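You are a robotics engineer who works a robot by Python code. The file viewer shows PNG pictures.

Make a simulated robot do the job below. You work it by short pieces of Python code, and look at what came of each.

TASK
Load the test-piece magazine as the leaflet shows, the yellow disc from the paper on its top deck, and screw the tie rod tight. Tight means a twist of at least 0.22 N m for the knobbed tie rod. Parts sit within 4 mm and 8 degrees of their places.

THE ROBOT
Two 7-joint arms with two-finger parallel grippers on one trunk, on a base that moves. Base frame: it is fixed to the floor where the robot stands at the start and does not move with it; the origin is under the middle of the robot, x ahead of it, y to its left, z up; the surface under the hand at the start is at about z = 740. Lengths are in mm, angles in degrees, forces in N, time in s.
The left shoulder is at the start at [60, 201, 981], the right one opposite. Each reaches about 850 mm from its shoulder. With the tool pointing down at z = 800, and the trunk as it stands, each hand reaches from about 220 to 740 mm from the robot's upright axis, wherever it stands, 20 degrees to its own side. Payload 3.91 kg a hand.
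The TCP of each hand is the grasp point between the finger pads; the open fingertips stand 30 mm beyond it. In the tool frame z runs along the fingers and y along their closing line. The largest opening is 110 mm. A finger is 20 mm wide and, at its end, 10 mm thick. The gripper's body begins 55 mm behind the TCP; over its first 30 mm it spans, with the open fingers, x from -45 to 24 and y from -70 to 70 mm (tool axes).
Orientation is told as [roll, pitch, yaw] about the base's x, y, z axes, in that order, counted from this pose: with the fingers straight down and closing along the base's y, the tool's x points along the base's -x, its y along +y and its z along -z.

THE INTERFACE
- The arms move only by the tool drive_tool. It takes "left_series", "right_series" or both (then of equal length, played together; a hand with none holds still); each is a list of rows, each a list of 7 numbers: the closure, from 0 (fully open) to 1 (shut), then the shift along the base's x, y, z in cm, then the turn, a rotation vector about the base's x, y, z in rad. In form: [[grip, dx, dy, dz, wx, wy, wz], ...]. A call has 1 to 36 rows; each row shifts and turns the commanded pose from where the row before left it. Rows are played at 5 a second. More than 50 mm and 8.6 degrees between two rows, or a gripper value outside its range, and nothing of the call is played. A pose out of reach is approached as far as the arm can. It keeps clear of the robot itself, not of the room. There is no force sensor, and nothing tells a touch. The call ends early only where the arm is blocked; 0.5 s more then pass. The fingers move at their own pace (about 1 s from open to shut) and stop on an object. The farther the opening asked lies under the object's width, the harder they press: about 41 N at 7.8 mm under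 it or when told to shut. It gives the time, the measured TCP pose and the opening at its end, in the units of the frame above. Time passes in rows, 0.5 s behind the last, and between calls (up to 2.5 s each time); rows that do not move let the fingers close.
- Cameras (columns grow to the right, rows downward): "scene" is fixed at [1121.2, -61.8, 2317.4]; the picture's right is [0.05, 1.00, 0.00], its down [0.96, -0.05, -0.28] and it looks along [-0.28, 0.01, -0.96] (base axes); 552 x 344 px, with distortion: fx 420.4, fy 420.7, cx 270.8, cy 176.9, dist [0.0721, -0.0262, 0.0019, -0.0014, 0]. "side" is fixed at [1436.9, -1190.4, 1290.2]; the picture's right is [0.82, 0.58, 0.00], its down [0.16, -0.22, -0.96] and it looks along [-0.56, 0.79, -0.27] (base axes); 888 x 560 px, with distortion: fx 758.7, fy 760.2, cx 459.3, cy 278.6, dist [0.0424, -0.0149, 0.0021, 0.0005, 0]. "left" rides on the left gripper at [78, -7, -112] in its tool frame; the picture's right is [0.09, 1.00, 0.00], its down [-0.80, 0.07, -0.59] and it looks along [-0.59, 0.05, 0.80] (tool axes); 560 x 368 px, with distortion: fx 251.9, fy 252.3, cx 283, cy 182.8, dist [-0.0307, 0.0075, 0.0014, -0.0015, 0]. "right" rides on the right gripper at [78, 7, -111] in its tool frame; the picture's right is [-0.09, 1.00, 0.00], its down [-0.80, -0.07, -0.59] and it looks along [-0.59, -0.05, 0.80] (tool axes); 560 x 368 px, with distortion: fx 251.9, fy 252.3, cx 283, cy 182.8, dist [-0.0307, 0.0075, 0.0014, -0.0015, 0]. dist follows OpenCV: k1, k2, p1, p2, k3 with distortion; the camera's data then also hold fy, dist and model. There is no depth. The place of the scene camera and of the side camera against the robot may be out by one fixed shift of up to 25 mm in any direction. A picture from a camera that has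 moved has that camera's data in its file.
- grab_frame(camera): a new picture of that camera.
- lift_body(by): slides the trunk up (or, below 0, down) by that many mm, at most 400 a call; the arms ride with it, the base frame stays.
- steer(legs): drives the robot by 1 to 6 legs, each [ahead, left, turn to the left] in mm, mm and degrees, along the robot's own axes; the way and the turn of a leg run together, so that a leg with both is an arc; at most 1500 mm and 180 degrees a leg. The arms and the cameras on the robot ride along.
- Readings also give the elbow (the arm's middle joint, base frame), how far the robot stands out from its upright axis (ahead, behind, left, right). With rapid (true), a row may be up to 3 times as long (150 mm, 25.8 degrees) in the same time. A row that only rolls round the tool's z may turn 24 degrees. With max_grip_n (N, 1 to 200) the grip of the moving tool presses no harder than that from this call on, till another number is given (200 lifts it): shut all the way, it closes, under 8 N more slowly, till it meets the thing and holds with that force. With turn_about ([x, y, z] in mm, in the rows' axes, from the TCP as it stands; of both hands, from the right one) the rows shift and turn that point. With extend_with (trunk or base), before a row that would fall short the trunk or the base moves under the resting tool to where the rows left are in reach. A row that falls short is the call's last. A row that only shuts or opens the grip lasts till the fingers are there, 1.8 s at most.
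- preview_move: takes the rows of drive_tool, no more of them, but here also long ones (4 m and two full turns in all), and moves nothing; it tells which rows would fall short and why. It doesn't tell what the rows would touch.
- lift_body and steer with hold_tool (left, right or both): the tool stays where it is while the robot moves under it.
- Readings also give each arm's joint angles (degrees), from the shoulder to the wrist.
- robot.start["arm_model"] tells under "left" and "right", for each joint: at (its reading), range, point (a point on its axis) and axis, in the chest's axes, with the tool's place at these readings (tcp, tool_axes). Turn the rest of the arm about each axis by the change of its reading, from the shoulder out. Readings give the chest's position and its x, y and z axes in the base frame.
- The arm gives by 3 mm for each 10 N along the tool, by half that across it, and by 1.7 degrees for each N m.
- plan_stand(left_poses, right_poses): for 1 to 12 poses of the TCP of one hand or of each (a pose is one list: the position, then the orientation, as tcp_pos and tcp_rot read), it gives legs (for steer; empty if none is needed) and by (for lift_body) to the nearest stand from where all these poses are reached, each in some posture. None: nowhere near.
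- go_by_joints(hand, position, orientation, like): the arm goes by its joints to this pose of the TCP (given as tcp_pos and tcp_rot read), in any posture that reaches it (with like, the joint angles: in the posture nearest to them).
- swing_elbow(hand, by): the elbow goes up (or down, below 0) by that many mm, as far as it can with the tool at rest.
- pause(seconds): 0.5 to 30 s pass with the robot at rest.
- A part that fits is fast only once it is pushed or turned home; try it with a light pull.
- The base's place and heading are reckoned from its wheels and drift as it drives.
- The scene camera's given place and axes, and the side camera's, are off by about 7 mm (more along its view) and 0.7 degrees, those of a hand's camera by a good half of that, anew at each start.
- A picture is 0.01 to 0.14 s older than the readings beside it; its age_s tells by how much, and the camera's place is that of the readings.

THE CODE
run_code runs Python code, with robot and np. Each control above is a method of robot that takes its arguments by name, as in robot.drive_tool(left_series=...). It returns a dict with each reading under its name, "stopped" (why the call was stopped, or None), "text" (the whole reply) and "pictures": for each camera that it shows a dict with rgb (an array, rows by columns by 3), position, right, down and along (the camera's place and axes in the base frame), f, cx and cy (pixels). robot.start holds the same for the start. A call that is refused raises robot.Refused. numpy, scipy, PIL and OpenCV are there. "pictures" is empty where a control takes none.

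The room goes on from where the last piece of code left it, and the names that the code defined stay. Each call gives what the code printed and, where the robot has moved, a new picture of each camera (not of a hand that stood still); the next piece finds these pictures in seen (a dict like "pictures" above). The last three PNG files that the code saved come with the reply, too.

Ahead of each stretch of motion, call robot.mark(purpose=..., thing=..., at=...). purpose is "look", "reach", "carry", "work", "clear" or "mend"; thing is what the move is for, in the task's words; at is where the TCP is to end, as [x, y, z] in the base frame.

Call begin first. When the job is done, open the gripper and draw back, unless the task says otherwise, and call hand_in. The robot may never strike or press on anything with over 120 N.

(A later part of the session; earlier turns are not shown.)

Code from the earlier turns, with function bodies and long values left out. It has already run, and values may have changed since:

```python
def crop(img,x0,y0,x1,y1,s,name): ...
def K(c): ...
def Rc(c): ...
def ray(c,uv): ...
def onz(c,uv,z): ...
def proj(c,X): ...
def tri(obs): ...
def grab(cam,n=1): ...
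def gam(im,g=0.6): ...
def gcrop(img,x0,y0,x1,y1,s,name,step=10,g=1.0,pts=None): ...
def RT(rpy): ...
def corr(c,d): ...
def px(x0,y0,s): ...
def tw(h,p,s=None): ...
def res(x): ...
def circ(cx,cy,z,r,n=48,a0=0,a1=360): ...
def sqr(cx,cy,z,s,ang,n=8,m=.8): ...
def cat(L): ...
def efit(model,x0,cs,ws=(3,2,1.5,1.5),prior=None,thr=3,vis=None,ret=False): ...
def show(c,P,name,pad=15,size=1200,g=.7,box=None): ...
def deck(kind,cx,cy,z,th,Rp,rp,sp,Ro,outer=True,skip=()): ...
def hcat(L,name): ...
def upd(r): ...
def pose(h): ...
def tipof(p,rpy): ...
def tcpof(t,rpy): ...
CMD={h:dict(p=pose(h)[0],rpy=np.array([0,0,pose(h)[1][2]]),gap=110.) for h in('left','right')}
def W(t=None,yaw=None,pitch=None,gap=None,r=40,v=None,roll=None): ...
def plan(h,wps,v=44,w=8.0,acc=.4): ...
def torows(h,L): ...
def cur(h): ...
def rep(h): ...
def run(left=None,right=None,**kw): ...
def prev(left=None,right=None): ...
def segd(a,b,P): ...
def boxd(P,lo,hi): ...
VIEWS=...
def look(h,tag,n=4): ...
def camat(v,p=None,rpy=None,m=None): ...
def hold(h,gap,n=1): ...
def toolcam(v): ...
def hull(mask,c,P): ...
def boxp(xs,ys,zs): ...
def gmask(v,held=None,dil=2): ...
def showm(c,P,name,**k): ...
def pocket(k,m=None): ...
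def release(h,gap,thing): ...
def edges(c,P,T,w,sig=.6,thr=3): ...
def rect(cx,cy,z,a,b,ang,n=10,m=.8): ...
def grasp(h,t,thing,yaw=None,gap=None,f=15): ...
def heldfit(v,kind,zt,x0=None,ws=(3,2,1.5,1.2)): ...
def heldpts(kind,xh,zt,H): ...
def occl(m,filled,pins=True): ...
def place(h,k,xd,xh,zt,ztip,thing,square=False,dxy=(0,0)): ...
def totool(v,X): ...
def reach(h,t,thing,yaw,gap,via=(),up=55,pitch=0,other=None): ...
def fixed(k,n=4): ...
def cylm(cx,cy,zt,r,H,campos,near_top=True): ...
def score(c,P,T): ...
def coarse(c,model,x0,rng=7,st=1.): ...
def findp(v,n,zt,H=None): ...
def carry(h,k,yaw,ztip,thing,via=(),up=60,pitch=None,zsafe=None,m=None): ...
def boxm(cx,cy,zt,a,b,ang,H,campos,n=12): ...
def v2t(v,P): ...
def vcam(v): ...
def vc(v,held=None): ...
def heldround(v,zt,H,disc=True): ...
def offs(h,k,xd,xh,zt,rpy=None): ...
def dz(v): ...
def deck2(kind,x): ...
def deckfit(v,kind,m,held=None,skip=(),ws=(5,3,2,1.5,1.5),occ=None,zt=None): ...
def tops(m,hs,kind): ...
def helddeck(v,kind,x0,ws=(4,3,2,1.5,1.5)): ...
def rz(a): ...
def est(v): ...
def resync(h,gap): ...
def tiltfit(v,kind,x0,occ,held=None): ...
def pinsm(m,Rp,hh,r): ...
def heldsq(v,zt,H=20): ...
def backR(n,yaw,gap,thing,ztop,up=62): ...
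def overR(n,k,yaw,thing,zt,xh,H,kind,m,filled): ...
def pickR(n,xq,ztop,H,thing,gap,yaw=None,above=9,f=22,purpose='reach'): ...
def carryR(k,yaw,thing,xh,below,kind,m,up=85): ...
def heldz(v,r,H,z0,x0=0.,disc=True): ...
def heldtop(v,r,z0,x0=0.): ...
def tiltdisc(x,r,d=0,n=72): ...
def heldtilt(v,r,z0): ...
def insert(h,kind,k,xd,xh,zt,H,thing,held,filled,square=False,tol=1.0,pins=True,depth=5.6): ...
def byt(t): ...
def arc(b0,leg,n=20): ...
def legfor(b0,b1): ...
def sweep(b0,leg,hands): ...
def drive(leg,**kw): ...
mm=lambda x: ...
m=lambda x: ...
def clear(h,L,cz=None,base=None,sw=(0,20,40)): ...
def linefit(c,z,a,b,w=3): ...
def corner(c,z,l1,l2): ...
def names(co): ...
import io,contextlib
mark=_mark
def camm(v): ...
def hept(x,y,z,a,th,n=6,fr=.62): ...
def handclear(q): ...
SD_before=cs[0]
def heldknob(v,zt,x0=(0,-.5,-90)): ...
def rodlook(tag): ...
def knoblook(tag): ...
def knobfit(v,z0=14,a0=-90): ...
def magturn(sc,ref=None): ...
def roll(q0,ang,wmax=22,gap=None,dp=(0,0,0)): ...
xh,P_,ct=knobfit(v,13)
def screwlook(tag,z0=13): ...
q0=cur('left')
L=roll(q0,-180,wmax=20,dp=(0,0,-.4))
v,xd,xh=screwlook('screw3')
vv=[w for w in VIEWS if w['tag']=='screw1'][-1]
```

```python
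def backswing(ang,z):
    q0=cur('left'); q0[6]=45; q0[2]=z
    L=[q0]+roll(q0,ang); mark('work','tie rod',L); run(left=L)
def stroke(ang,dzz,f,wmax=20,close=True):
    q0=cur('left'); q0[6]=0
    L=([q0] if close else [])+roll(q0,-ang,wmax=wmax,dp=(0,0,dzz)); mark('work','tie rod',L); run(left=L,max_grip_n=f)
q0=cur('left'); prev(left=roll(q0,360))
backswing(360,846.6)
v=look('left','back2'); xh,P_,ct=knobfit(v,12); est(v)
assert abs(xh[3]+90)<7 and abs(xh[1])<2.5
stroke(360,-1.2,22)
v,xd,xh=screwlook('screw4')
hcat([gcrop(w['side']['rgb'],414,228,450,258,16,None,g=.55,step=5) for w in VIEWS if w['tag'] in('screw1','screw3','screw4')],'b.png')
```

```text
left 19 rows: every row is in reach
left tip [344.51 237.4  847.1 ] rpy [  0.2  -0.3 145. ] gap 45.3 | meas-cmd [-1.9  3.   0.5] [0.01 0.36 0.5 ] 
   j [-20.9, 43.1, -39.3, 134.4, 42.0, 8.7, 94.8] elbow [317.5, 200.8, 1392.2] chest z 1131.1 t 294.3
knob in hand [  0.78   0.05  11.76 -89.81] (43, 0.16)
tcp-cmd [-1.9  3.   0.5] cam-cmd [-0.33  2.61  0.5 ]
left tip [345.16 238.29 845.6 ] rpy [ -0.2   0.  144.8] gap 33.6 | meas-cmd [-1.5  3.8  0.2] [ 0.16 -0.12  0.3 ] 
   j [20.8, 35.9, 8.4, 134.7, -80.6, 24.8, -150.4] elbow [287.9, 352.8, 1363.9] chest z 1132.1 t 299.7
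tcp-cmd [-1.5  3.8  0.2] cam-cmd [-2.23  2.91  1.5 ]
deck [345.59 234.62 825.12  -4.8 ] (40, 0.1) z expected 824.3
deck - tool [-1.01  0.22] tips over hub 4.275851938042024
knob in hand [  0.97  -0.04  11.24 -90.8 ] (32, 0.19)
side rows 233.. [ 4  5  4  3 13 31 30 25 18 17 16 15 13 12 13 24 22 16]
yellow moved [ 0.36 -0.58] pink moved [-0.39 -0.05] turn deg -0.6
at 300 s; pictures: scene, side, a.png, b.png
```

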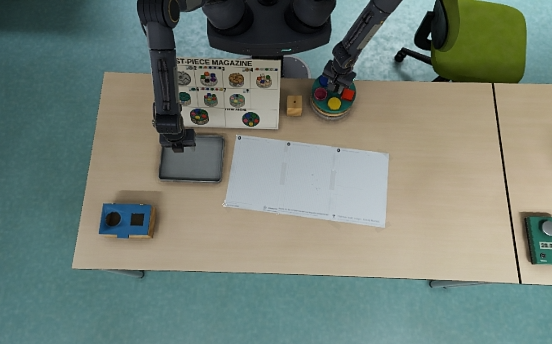

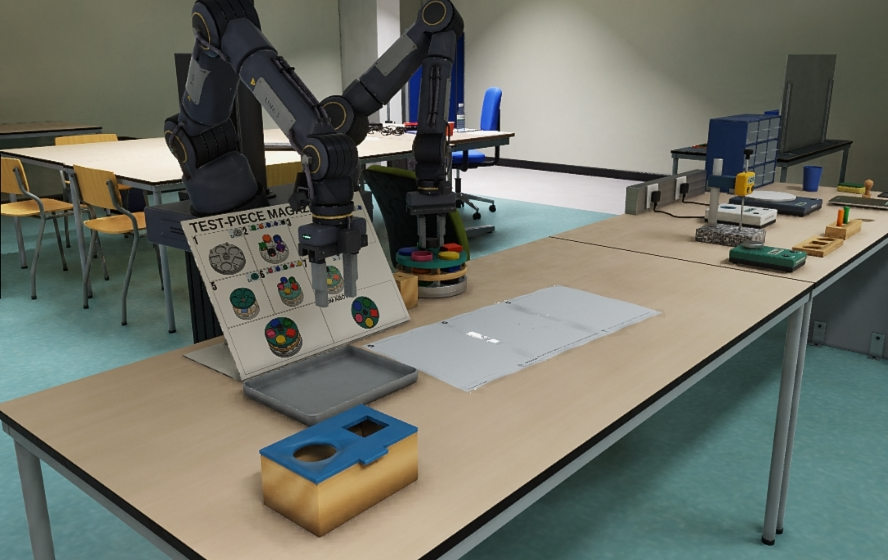

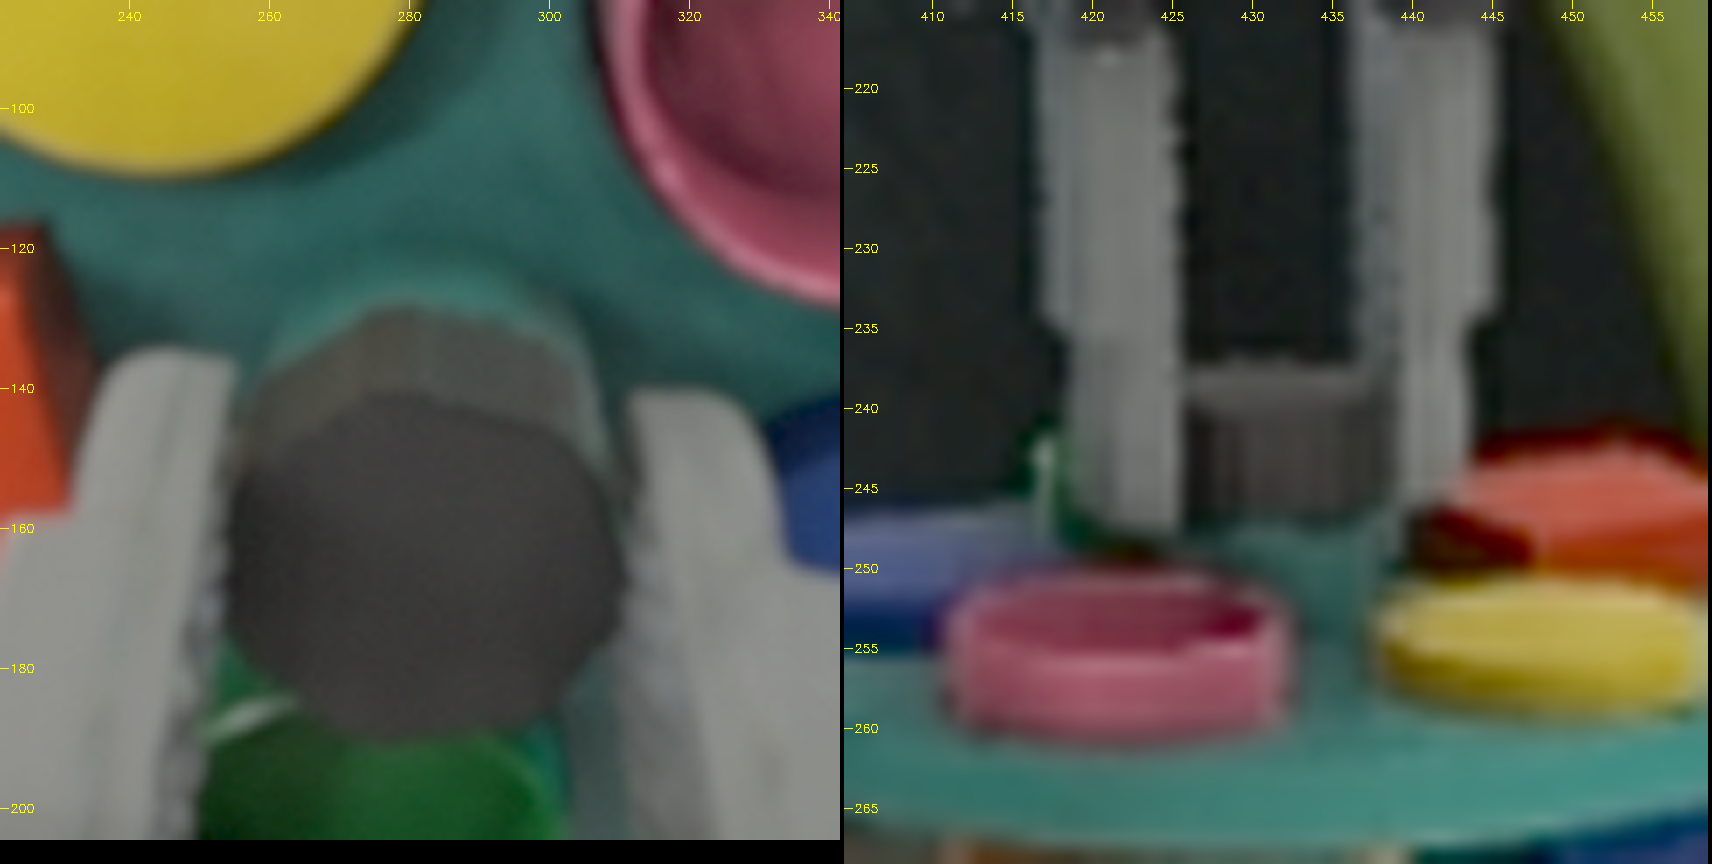

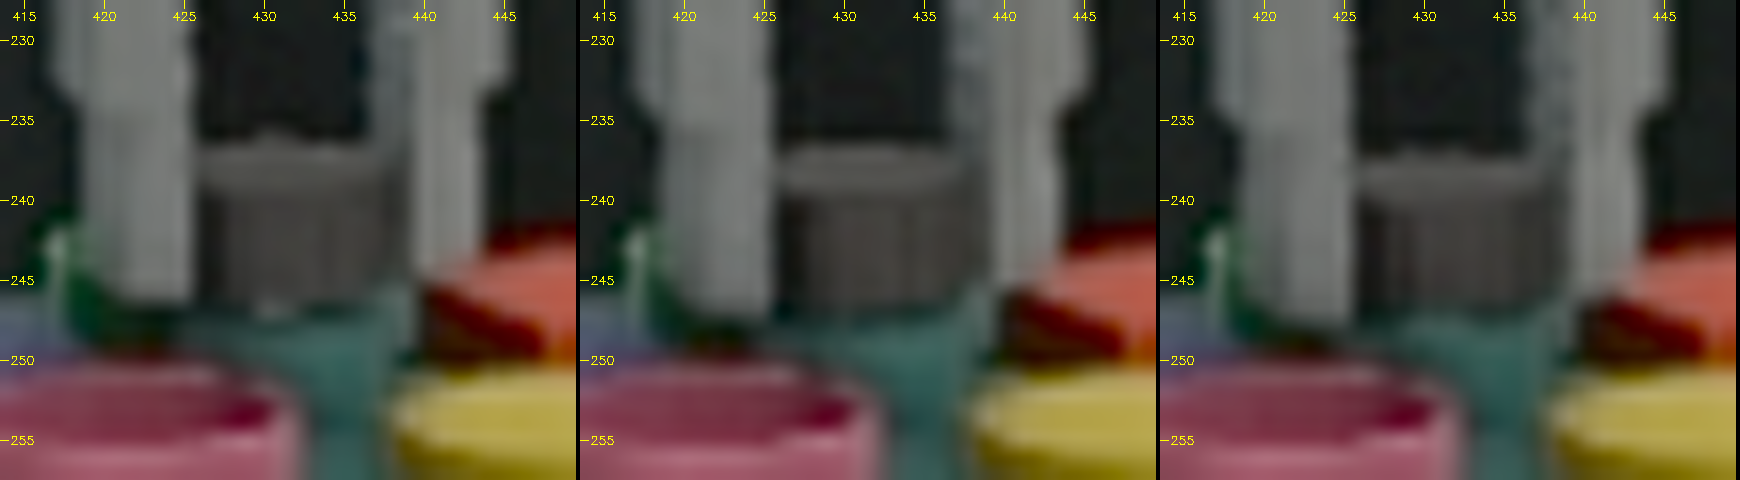

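```python
S=[w for w in VIEWS if w['tag'] in('screw1','screw3','screw4')]
for w in S:
    a=w['side']['rgb'].astype(float); print(w['tag'],'G-R rows 244..254',np.round((a[244:255,431:436,1]-a[244:255,431:436,0]).mean(1)).astype(int),'G',np.round(a[244:255,431:436,1].mean(1)).astype(int))
a=SD_before['rgb'].astype(float); print('no rod G',np.round(a[242:255,433:436,1].mean(1)).astype(int))
sd=S[-1]['side']
for z in(842.9,861.4,863.4): print(z,proj(sd,np.array([[344.7,232.6,z],[344.7+16*.6,232.6-16*.8,z],[344.7-16*.6,232.6+16*.8,z]])).round(2).tolist())
a=SD_before['rgb'].astype(float).mean(2); print('knob in block rows 264..',np.round(a[264:281,398:403].mean(1)).astype(int))
hcat([gcrop(w['c']['rgb'],245,105,320,165,8,None,g=.5,step=10) for w in S],'a.png')
hcat([gcrop(x_['rgb'],395,228,470,300,8,None,g=.6,step=10) for x_ in(SD_before,S[1]['side'],sd)],'b.png')
```

```text
screw1 G-R rows 244..254 [-1  0  2  8 16 22 23 18 10  1 -5] G [21 20 21 19 29 42 39 33 31 26 30]
screw3 G-R rows 244..254 [-1 -1  1  7 16 23 24 18 10  1 -5] G [20 20 19 14 27 42 40 33 31 26 30]
screw4 G-R rows 244..254 [-2 -1  2  8 16 22 22 17  9  1 -5] G [18 17 17 17 33 39 35 32 30 27 30]
no rod G [18 22 41 47 82 80 69 46 43 38 32 26 24]
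842.9 [[431.28, 246.75], [431.23, 248.35], [431.32, 245.18]]
861.4 [[431.2, 239.25], [431.15, 240.79], [431.24, 237.73]]
863.4 [[431.19, 238.43], [431.14, 239.97], [431.24, 236.93]]
knob in block rows 264.. [39 36 30 27 29 26 17 17 16 15 14 14 11 16 45 52 59]
at 300 s; pictures: a.png, b.png
```

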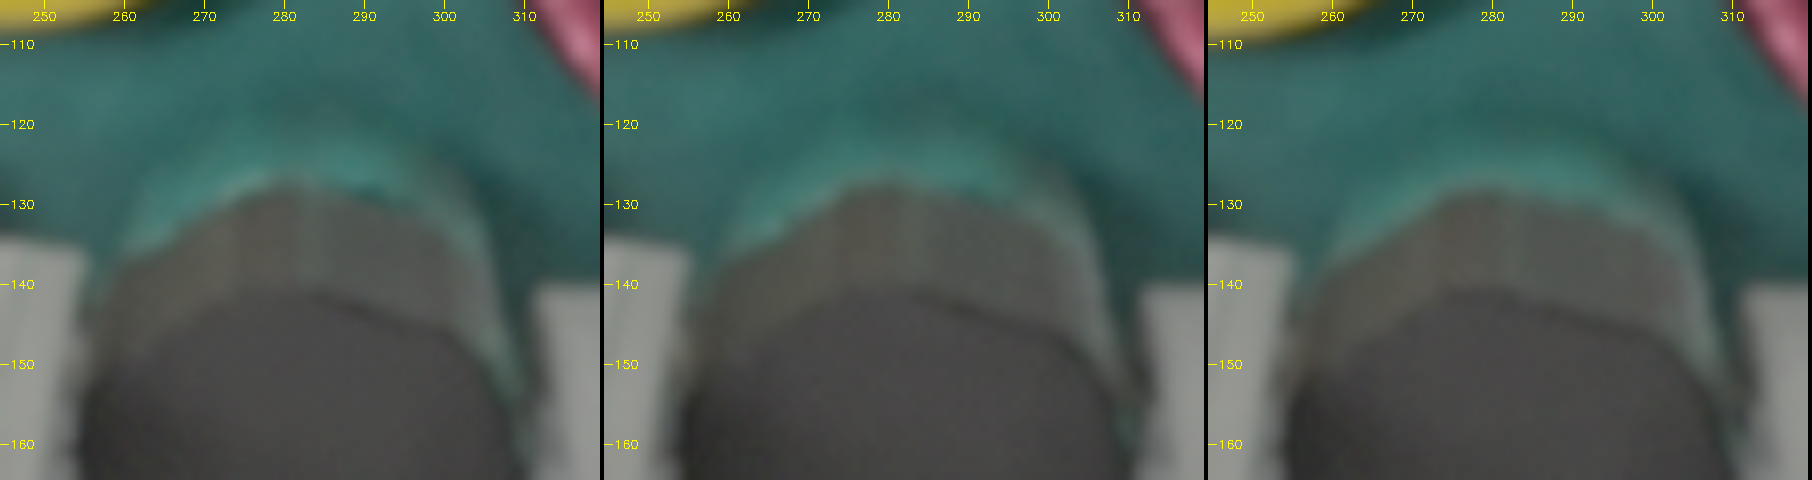

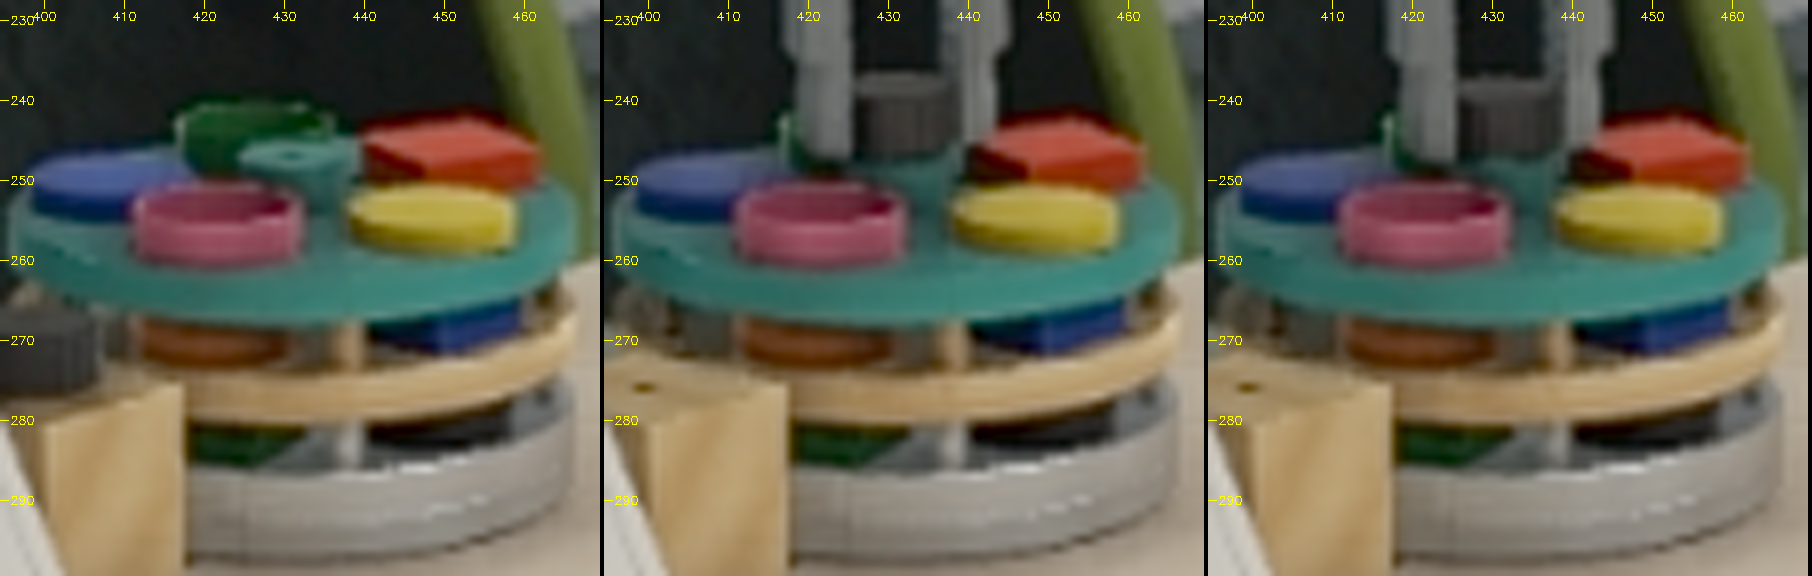

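```python
backswing(360,846.2)
v=look('left','back3'); xh,P_,ct=knobfit(v,12); est(v)
assert abs(xh[3]+90)<7 and abs(xh[1])<2.5
stroke(231.4,-1.0,16,wmax=18)
v,xd,xh=screwlook('screw5')
```

```text
left tip [344.1  236.94 846.4 ] rpy [  0.2  -0.1 144.8] gap 45.2 | meas-cmd [-2.4  2.6  0.2] [-0.11  0.2   0.3 ] 
   j [-19.9, 43.0, -38.3, 134.7, 43.2, 7.8, 93.2] elbow [315.9, 203.8, 1392.5] chest z 1132.1 t 304.4
knob in hand [  2.28  -1.35  10.42 -90.45] (43, 0.19)
tcp-cmd [-2.4  2.6  0.2] cam-cmd [-4.03  2.81  1.7 ]
left tip [344.35 238.31 846.6 ] rpy [  0.1   0.2 -87. ] gap 34.0 | meas-cmd [-2.3  3.8  1.4] [ 0.21 -0.09 -0.1 ] 
   j [2.1, 36.1, -12.8, 134.8, -67.7, 13.1, -31.9] elbow [297.8, 292.9, 1385.1] chest z 1132.1 t 309.0
tcp-cmd [-2.3  3.8  1.4] cam-cmd [-2.68  2.49  1.3 ]
deck [346.46 233.09 825.59  -4.8 ] (38, 0.16) z expected 823.9
deck - tool [-0.14 -1.31] tips over hub 3.6088968261477703
knob in hand [ -0.74   0.37  14.71 -91.56] (31, 0.23)
side rows 233.. [ 4  4  4  3  5 25 25 25 15 16 16 16 14 13 13 20 24 21]
yellow moved [ 0.33 -0.46] pink moved [-0.35  0.03] turn deg -0.5
at 309 s; pictures: scene, left, side, a.png, b.png
```

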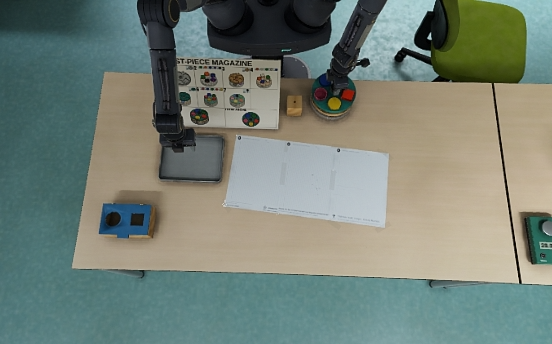

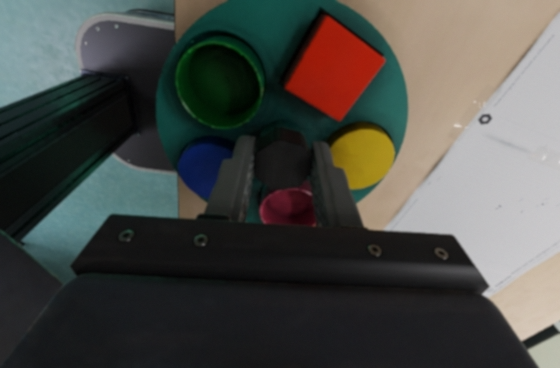

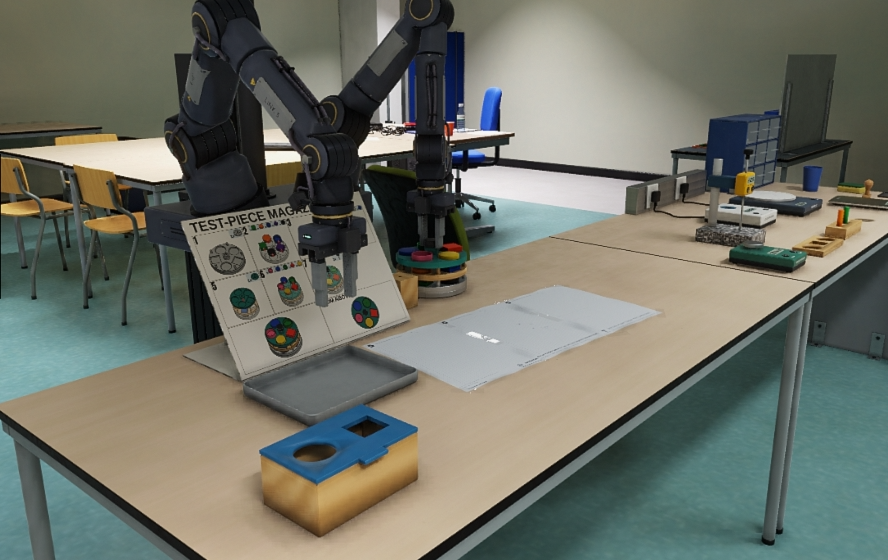

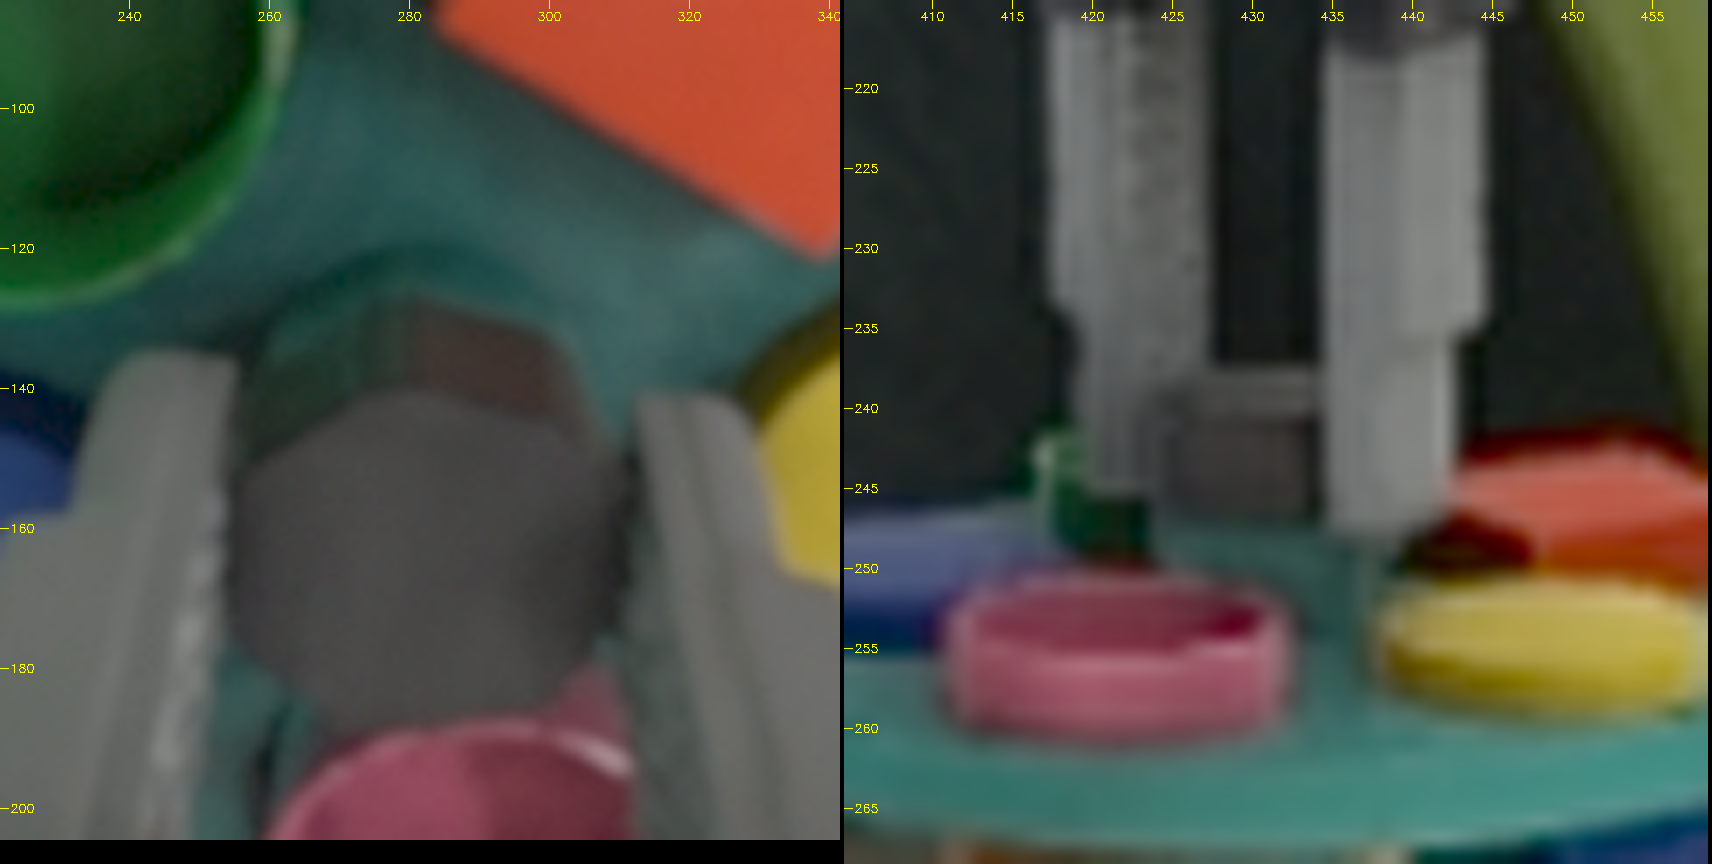

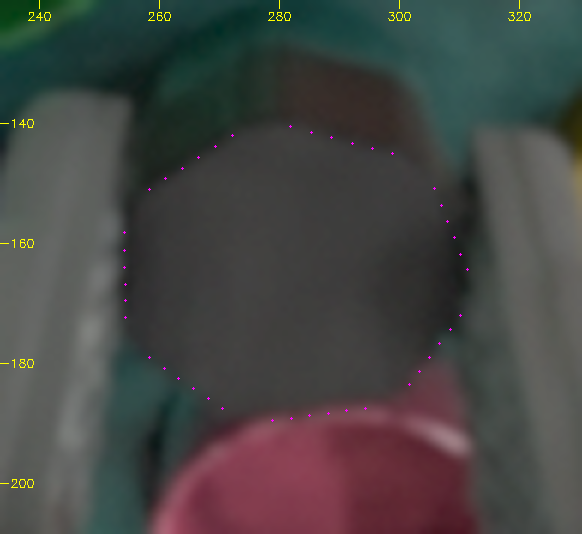

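```python
stroke(64.3,-.2,16,wmax=12,close=False)
v,xd,xh=screwlook('screw6')
if abs(xh[3]+90.5)<3.5 and abs(((v['rpy'][2]-CMD['left']['rpy'][2])+180)%360-180)<.55:
    stroke(64.3,-.2,16,wmax=12,close=False)
    v,xd,xh=screwlook('screw7')
```

```text
left tip [344.47 238.15 846.4 ] rpy [  -0.1    0.  -151.4] gap 34.0 | meas-cmd [-2.1  3.7  1.4] [ 0.09  0.05 -0.2 ] 
   j [13.6, 35.4, 0.2, 134.8, -77.0, 20.1, -88.9] elbow [292.4, 329.9, 1372.4] chest z 1132.1 t 310.7
tcp-cmd [-2.1  3.7  1.4] cam-cmd [-1.65  1.49  2.5 ]
deck [346.08 233.4  825.41  -4.8 ] (39, 0.1) z expected 823.2
deck - tool [-0.52 -1.  ] tips over hub 3.585806404171194
knob in hand [  1.41  -0.36  11.98 -91.09] (32, 0.22)
side rows 233.. [67 68 68 68 60 54 57 64 65 66 68 67 65 64 62 55 18  6]
yellow moved [ 0.2  -0.23] pink moved [-0.4   0.29] turn deg -0.2
left tip [344.45 238.   846.1 ] rpy [ -0.1  -0.2 144.3] gap 34.0 | meas-cmd [-2.1  3.5  1.3] [ 0.2  0.1 -0.2] 
   j [20.4, 35.8, 8.0, 134.6, -80.0, 24.7, -151.3] elbow [286.0, 350.6, 1364.3] chest z 1132.1 t 312.4
tcp-cmd [-2.1  3.5  1.3] cam-cmd [-0.53  2.11  0.5 ]
deck [346.34 234.09 825.4   -4.8 ] (40, 0.1) z expected 824.3
deck - tool [-0.26 -0.31] tips over hub 3.4034348914632346
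knob in hand [  1.54   0.12  11.76 -92.93] (34, 0.15)
side rows 233.. [ 5  4  4  4  6 30 30 31 14 16 16 15 13 13 12 20 23 20]
yellow moved [ 0.3  -0.57] pink moved [-0.24  0.  ] turn deg -0.6
at 312 s; pictures: scene, left, side, a.png, b.png
```

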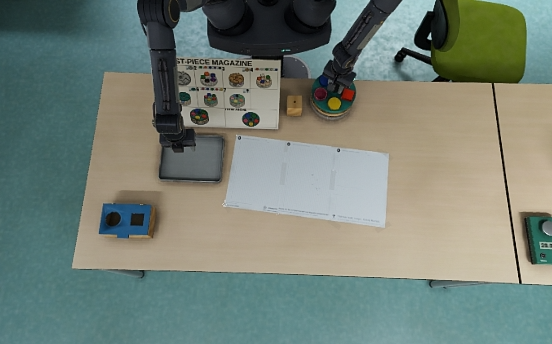

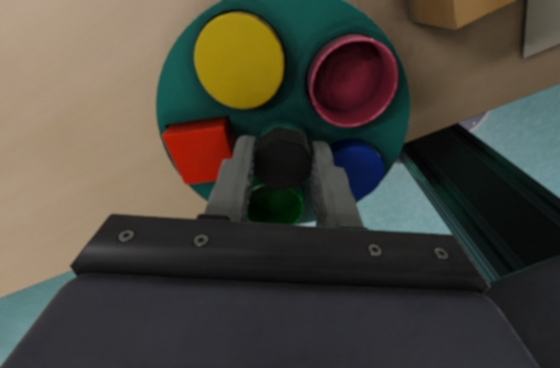

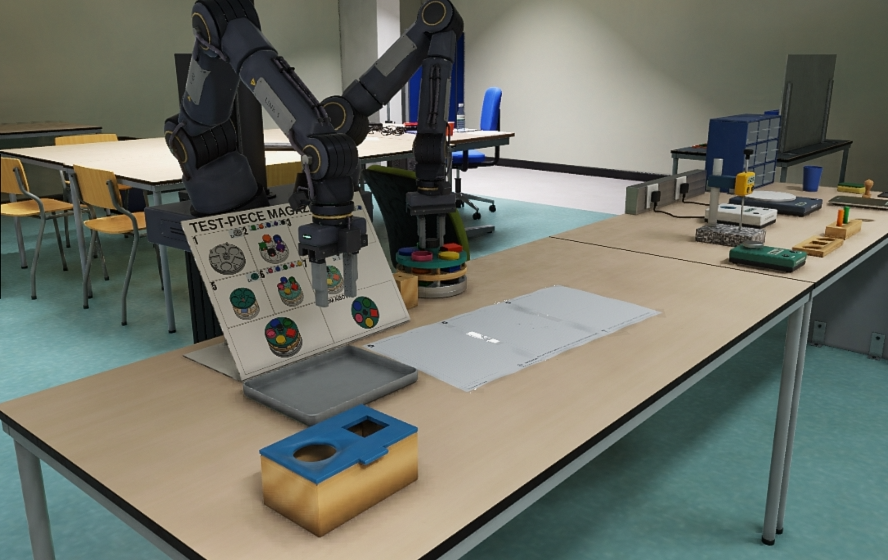

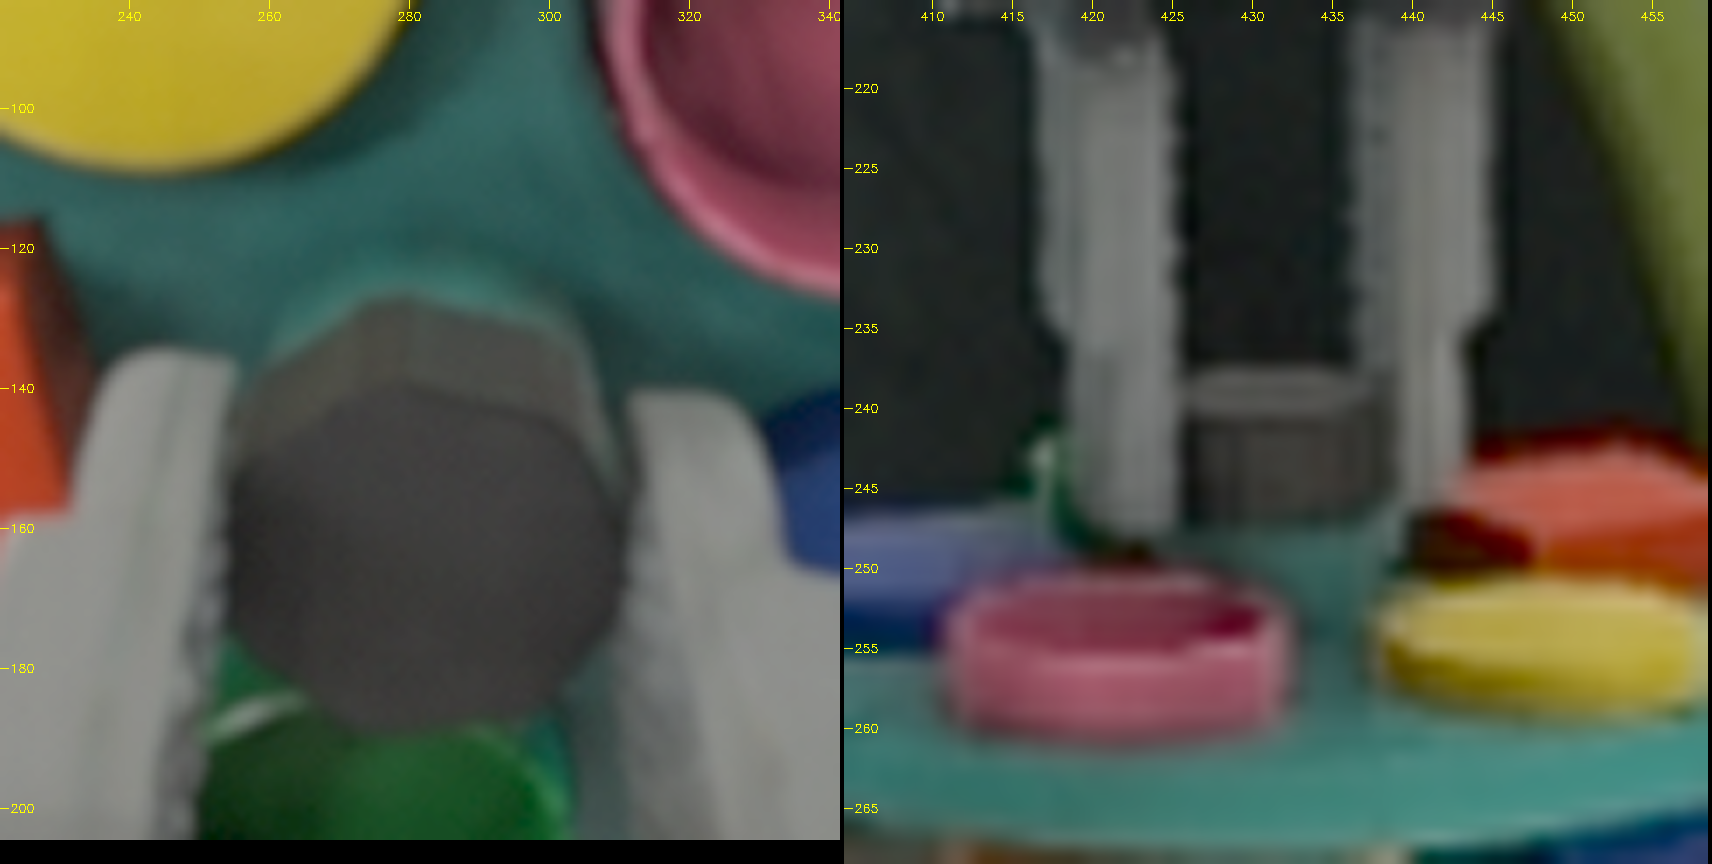

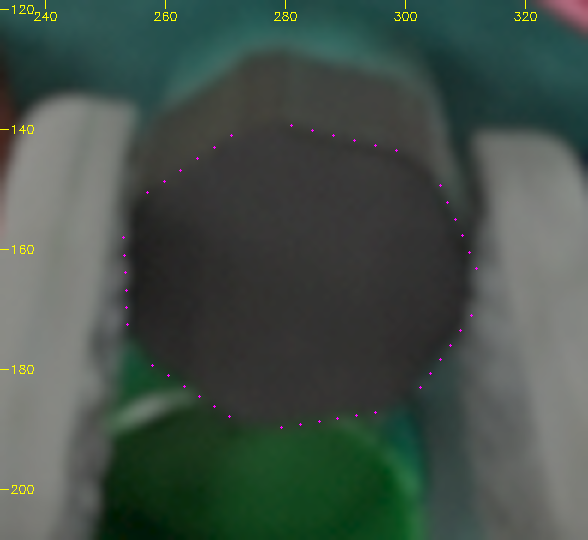

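```python
backswing(311,846.4)
v=look('left','back4'); xh,P_,ct=knobfit(v,13); est(v)
assert abs(xh[3]+90)<7 and abs(xh[1])<2.5
def magangle(v):
    """deck angle against the commanded hand, from the red square / yellow disc is done by magturn; here only yaw lag"""
    return ((v['rpy'][2]-CMD['left']['rpy'][2])+180)%360-180
stroke(77,-.8,16,wmax=12)
v,xd,xh=screwlook('screw8',14); print('yaw lag',magangle(v))
```

```text
left tip [344.79 236.19 846.2 ] rpy [ 0.2 -0.2 95.9] gap 44.9 | meas-cmd [-1.7  1.7 -0.2] [0.18 0.22 0.4 ] 
   j [-17.1, 41.5, -34.5, 134.7, 19.9, 6.2, 67.3] elbow [316.5, 218.3, 1396.3] chest z 1131.0 t 316.1
knob in hand [  0.77  -0.31  12.76 -91.28] (40, 0.29)
tcp-cmd [-1.7  1.7 -0.2] cam-cmd [-2.66  2.07  0.6 ]
left tip [342.97 237.97 846.7 ] rpy [ 0.2 -0.4 18.6] gap 34.8 | meas-cmd [-3.8  3.4  1.1] [ 0.32 -0.32  0.1 ] 
   j [-12.8, 39.8, -29.6, 134.9, -16.9, 5.4, 25.7] elbow [310.3, 241.2, 1391.4] chest z 1131.0 t 318.9
tcp-cmd [-3.8  3.4  1.1] cam-cmd [-2.96  1.15  0.6 ]
deck [347.91 233.77 825.21  -4.8 ] (43, 0.24) z expected 824.3
deck - tool [ 1.31 -0.63] tips over hub 4.39438310894991
knob in hand [ -1.63   0.35  15.86 -91.27] (38, 0.22)
side rows 233.. [66 65 66 66 54 55 58 63 63 63 63 60 58 57 54 40 15  9]
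yellow moved [ 0.19 -0.48] pink moved [-0.42 -0.13] turn deg -0.5
yaw lag 0.09999999999999432
at 319 s; pictures: scene, left, side, a.png, b.png
```

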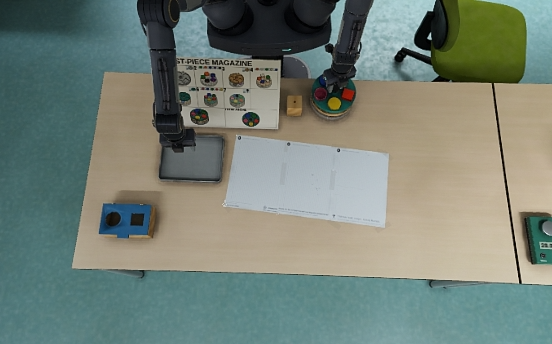

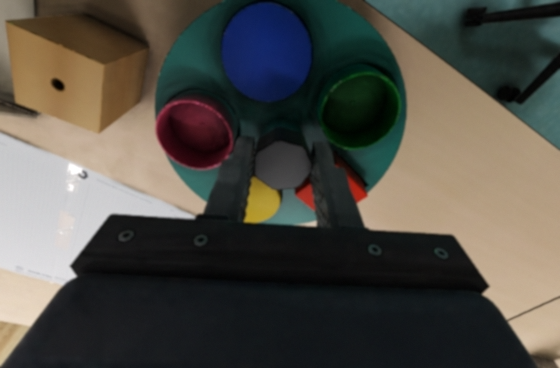

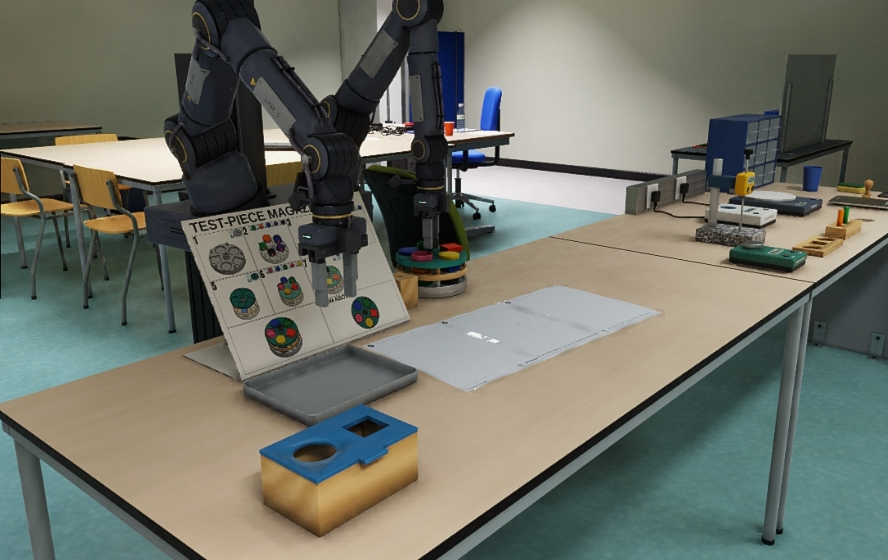

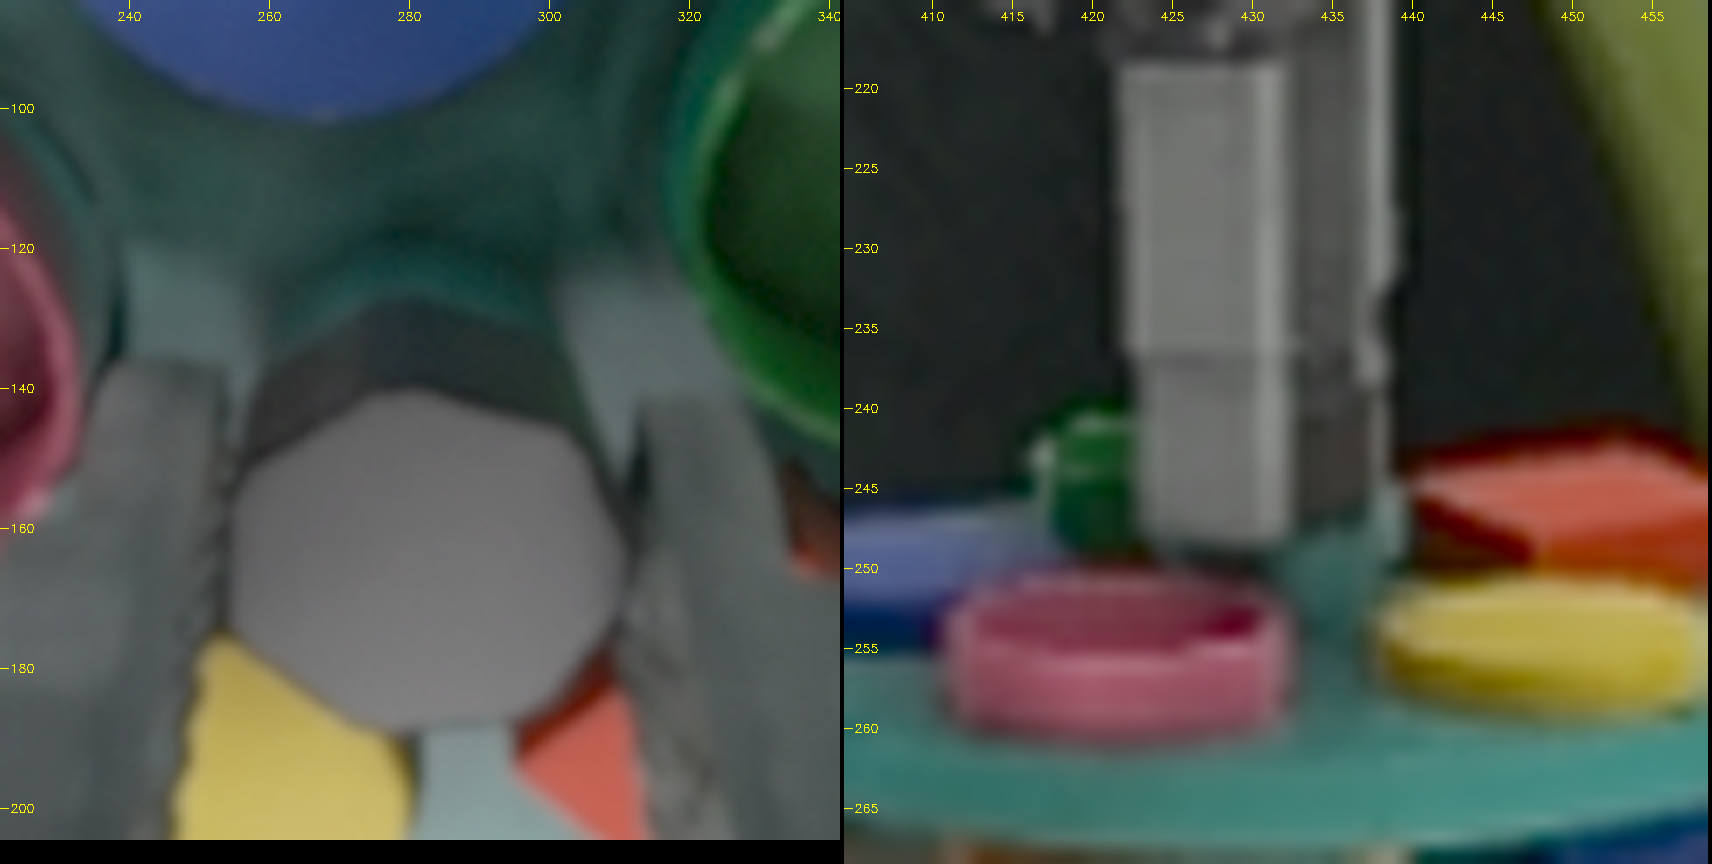

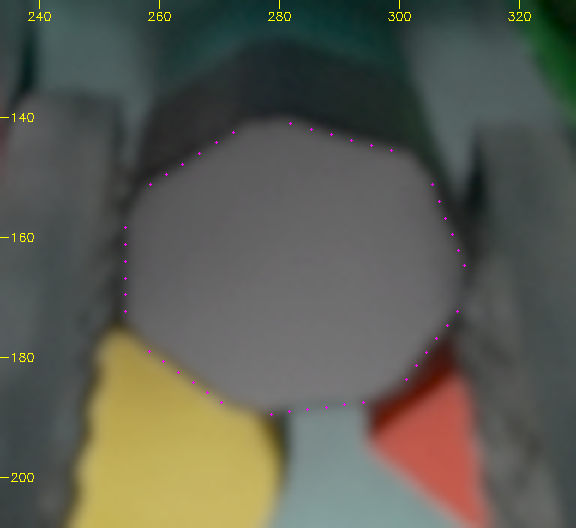

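```python
def magdeg(sc):
    buf=io.StringIO()
    with contextlib.redirect_stdout(buf): magturn(sc)
    return float(buf.getvalue().split()[-1])
for i in range(3):
    stroke(77,-.25,16,wmax=12,close=False)
    v,xd,xh=screwlook('screw9_%d'%i,14); print('yaw lag',magangle(v),'cmd yaw',CMD['left']['rpy'][2])
    if abs(xh[3]+91.3)>3.5 or magangle(v)>.55 or abs(magdeg(fixed('scene'))+.5)>1.5: print('stop'); break
```

```text
left tip [344.77 238.44 845.6 ] rpy [  0.    0.1 -58.3] gap 34.8 | meas-cmd [-1.8   4.    0.25] [0.09 0.05 0.2 ] 
   j [-2.6, 36.9, -18.2, 134.7, -58.0, 10.5, -12.1] elbow [303.5, 278.6, 1386.5] chest z 1130.6 t 320.8
tcp-cmd [-1.8   4.    0.25] cam-cmd [-2.07  2.98  0.65]
deck [347.44 232.8  825.18  -4.8 ] (41, 0.13) z expected 824.8
deck - tool [ 0.84 -1.6 ] tips over hub 4.169842577080431
knob in hand [ -0.27   1.1   13.97 -92.55] (34, 0.29)
side rows 233.. [ 4  4  4  4  6 29 31 31 18 18 18 17 15 15 14 18 24 22]
yellow moved [ 0.17 -0.43] pink moved [-0.26 -0.34] turn deg -0.5
yaw lag 0.19999999999998863 cmd yaw -58.5
left tip [344.83 238.7  845.6 ] rpy [  -0.1   -0.1 -135.8] gap 35.0 | meas-cmd [-1.7  4.3  0.5] [ 0.    0.14 -0.3 ] 
   j [12.2, 35.4, -1.4, 134.5, -74.6, 19.4, -75.6] elbow [292.3, 325.1, 1377.5] chest z 1130.7 t 322.7
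tcp-cmd [-1.7  4.3  0.5] cam-cmd [-0.57  3.3   0.4 ]
deck [346.15 232.99 825.2   -4.8 ] (41, 0.07) z expected 824.8
deck - tool [-0.45 -1.41] tips over hub 3.9043248077875887
knob in hand [ -1.2    0.45  15.38 -85.97] (33, 0.23)
side rows 233.. [62 63 62 63 54 51 55 61 63 65 64 62 59 57 56 50 17  7]
yellow moved [ 0.33 -0.39] pink moved [-0.4   0.05] turn deg -0.4
yaw lag -0.30000000000001137 cmd yaw -135.5
stop
at 323 s; pictures: scene, left, side, a.png, b.png
```

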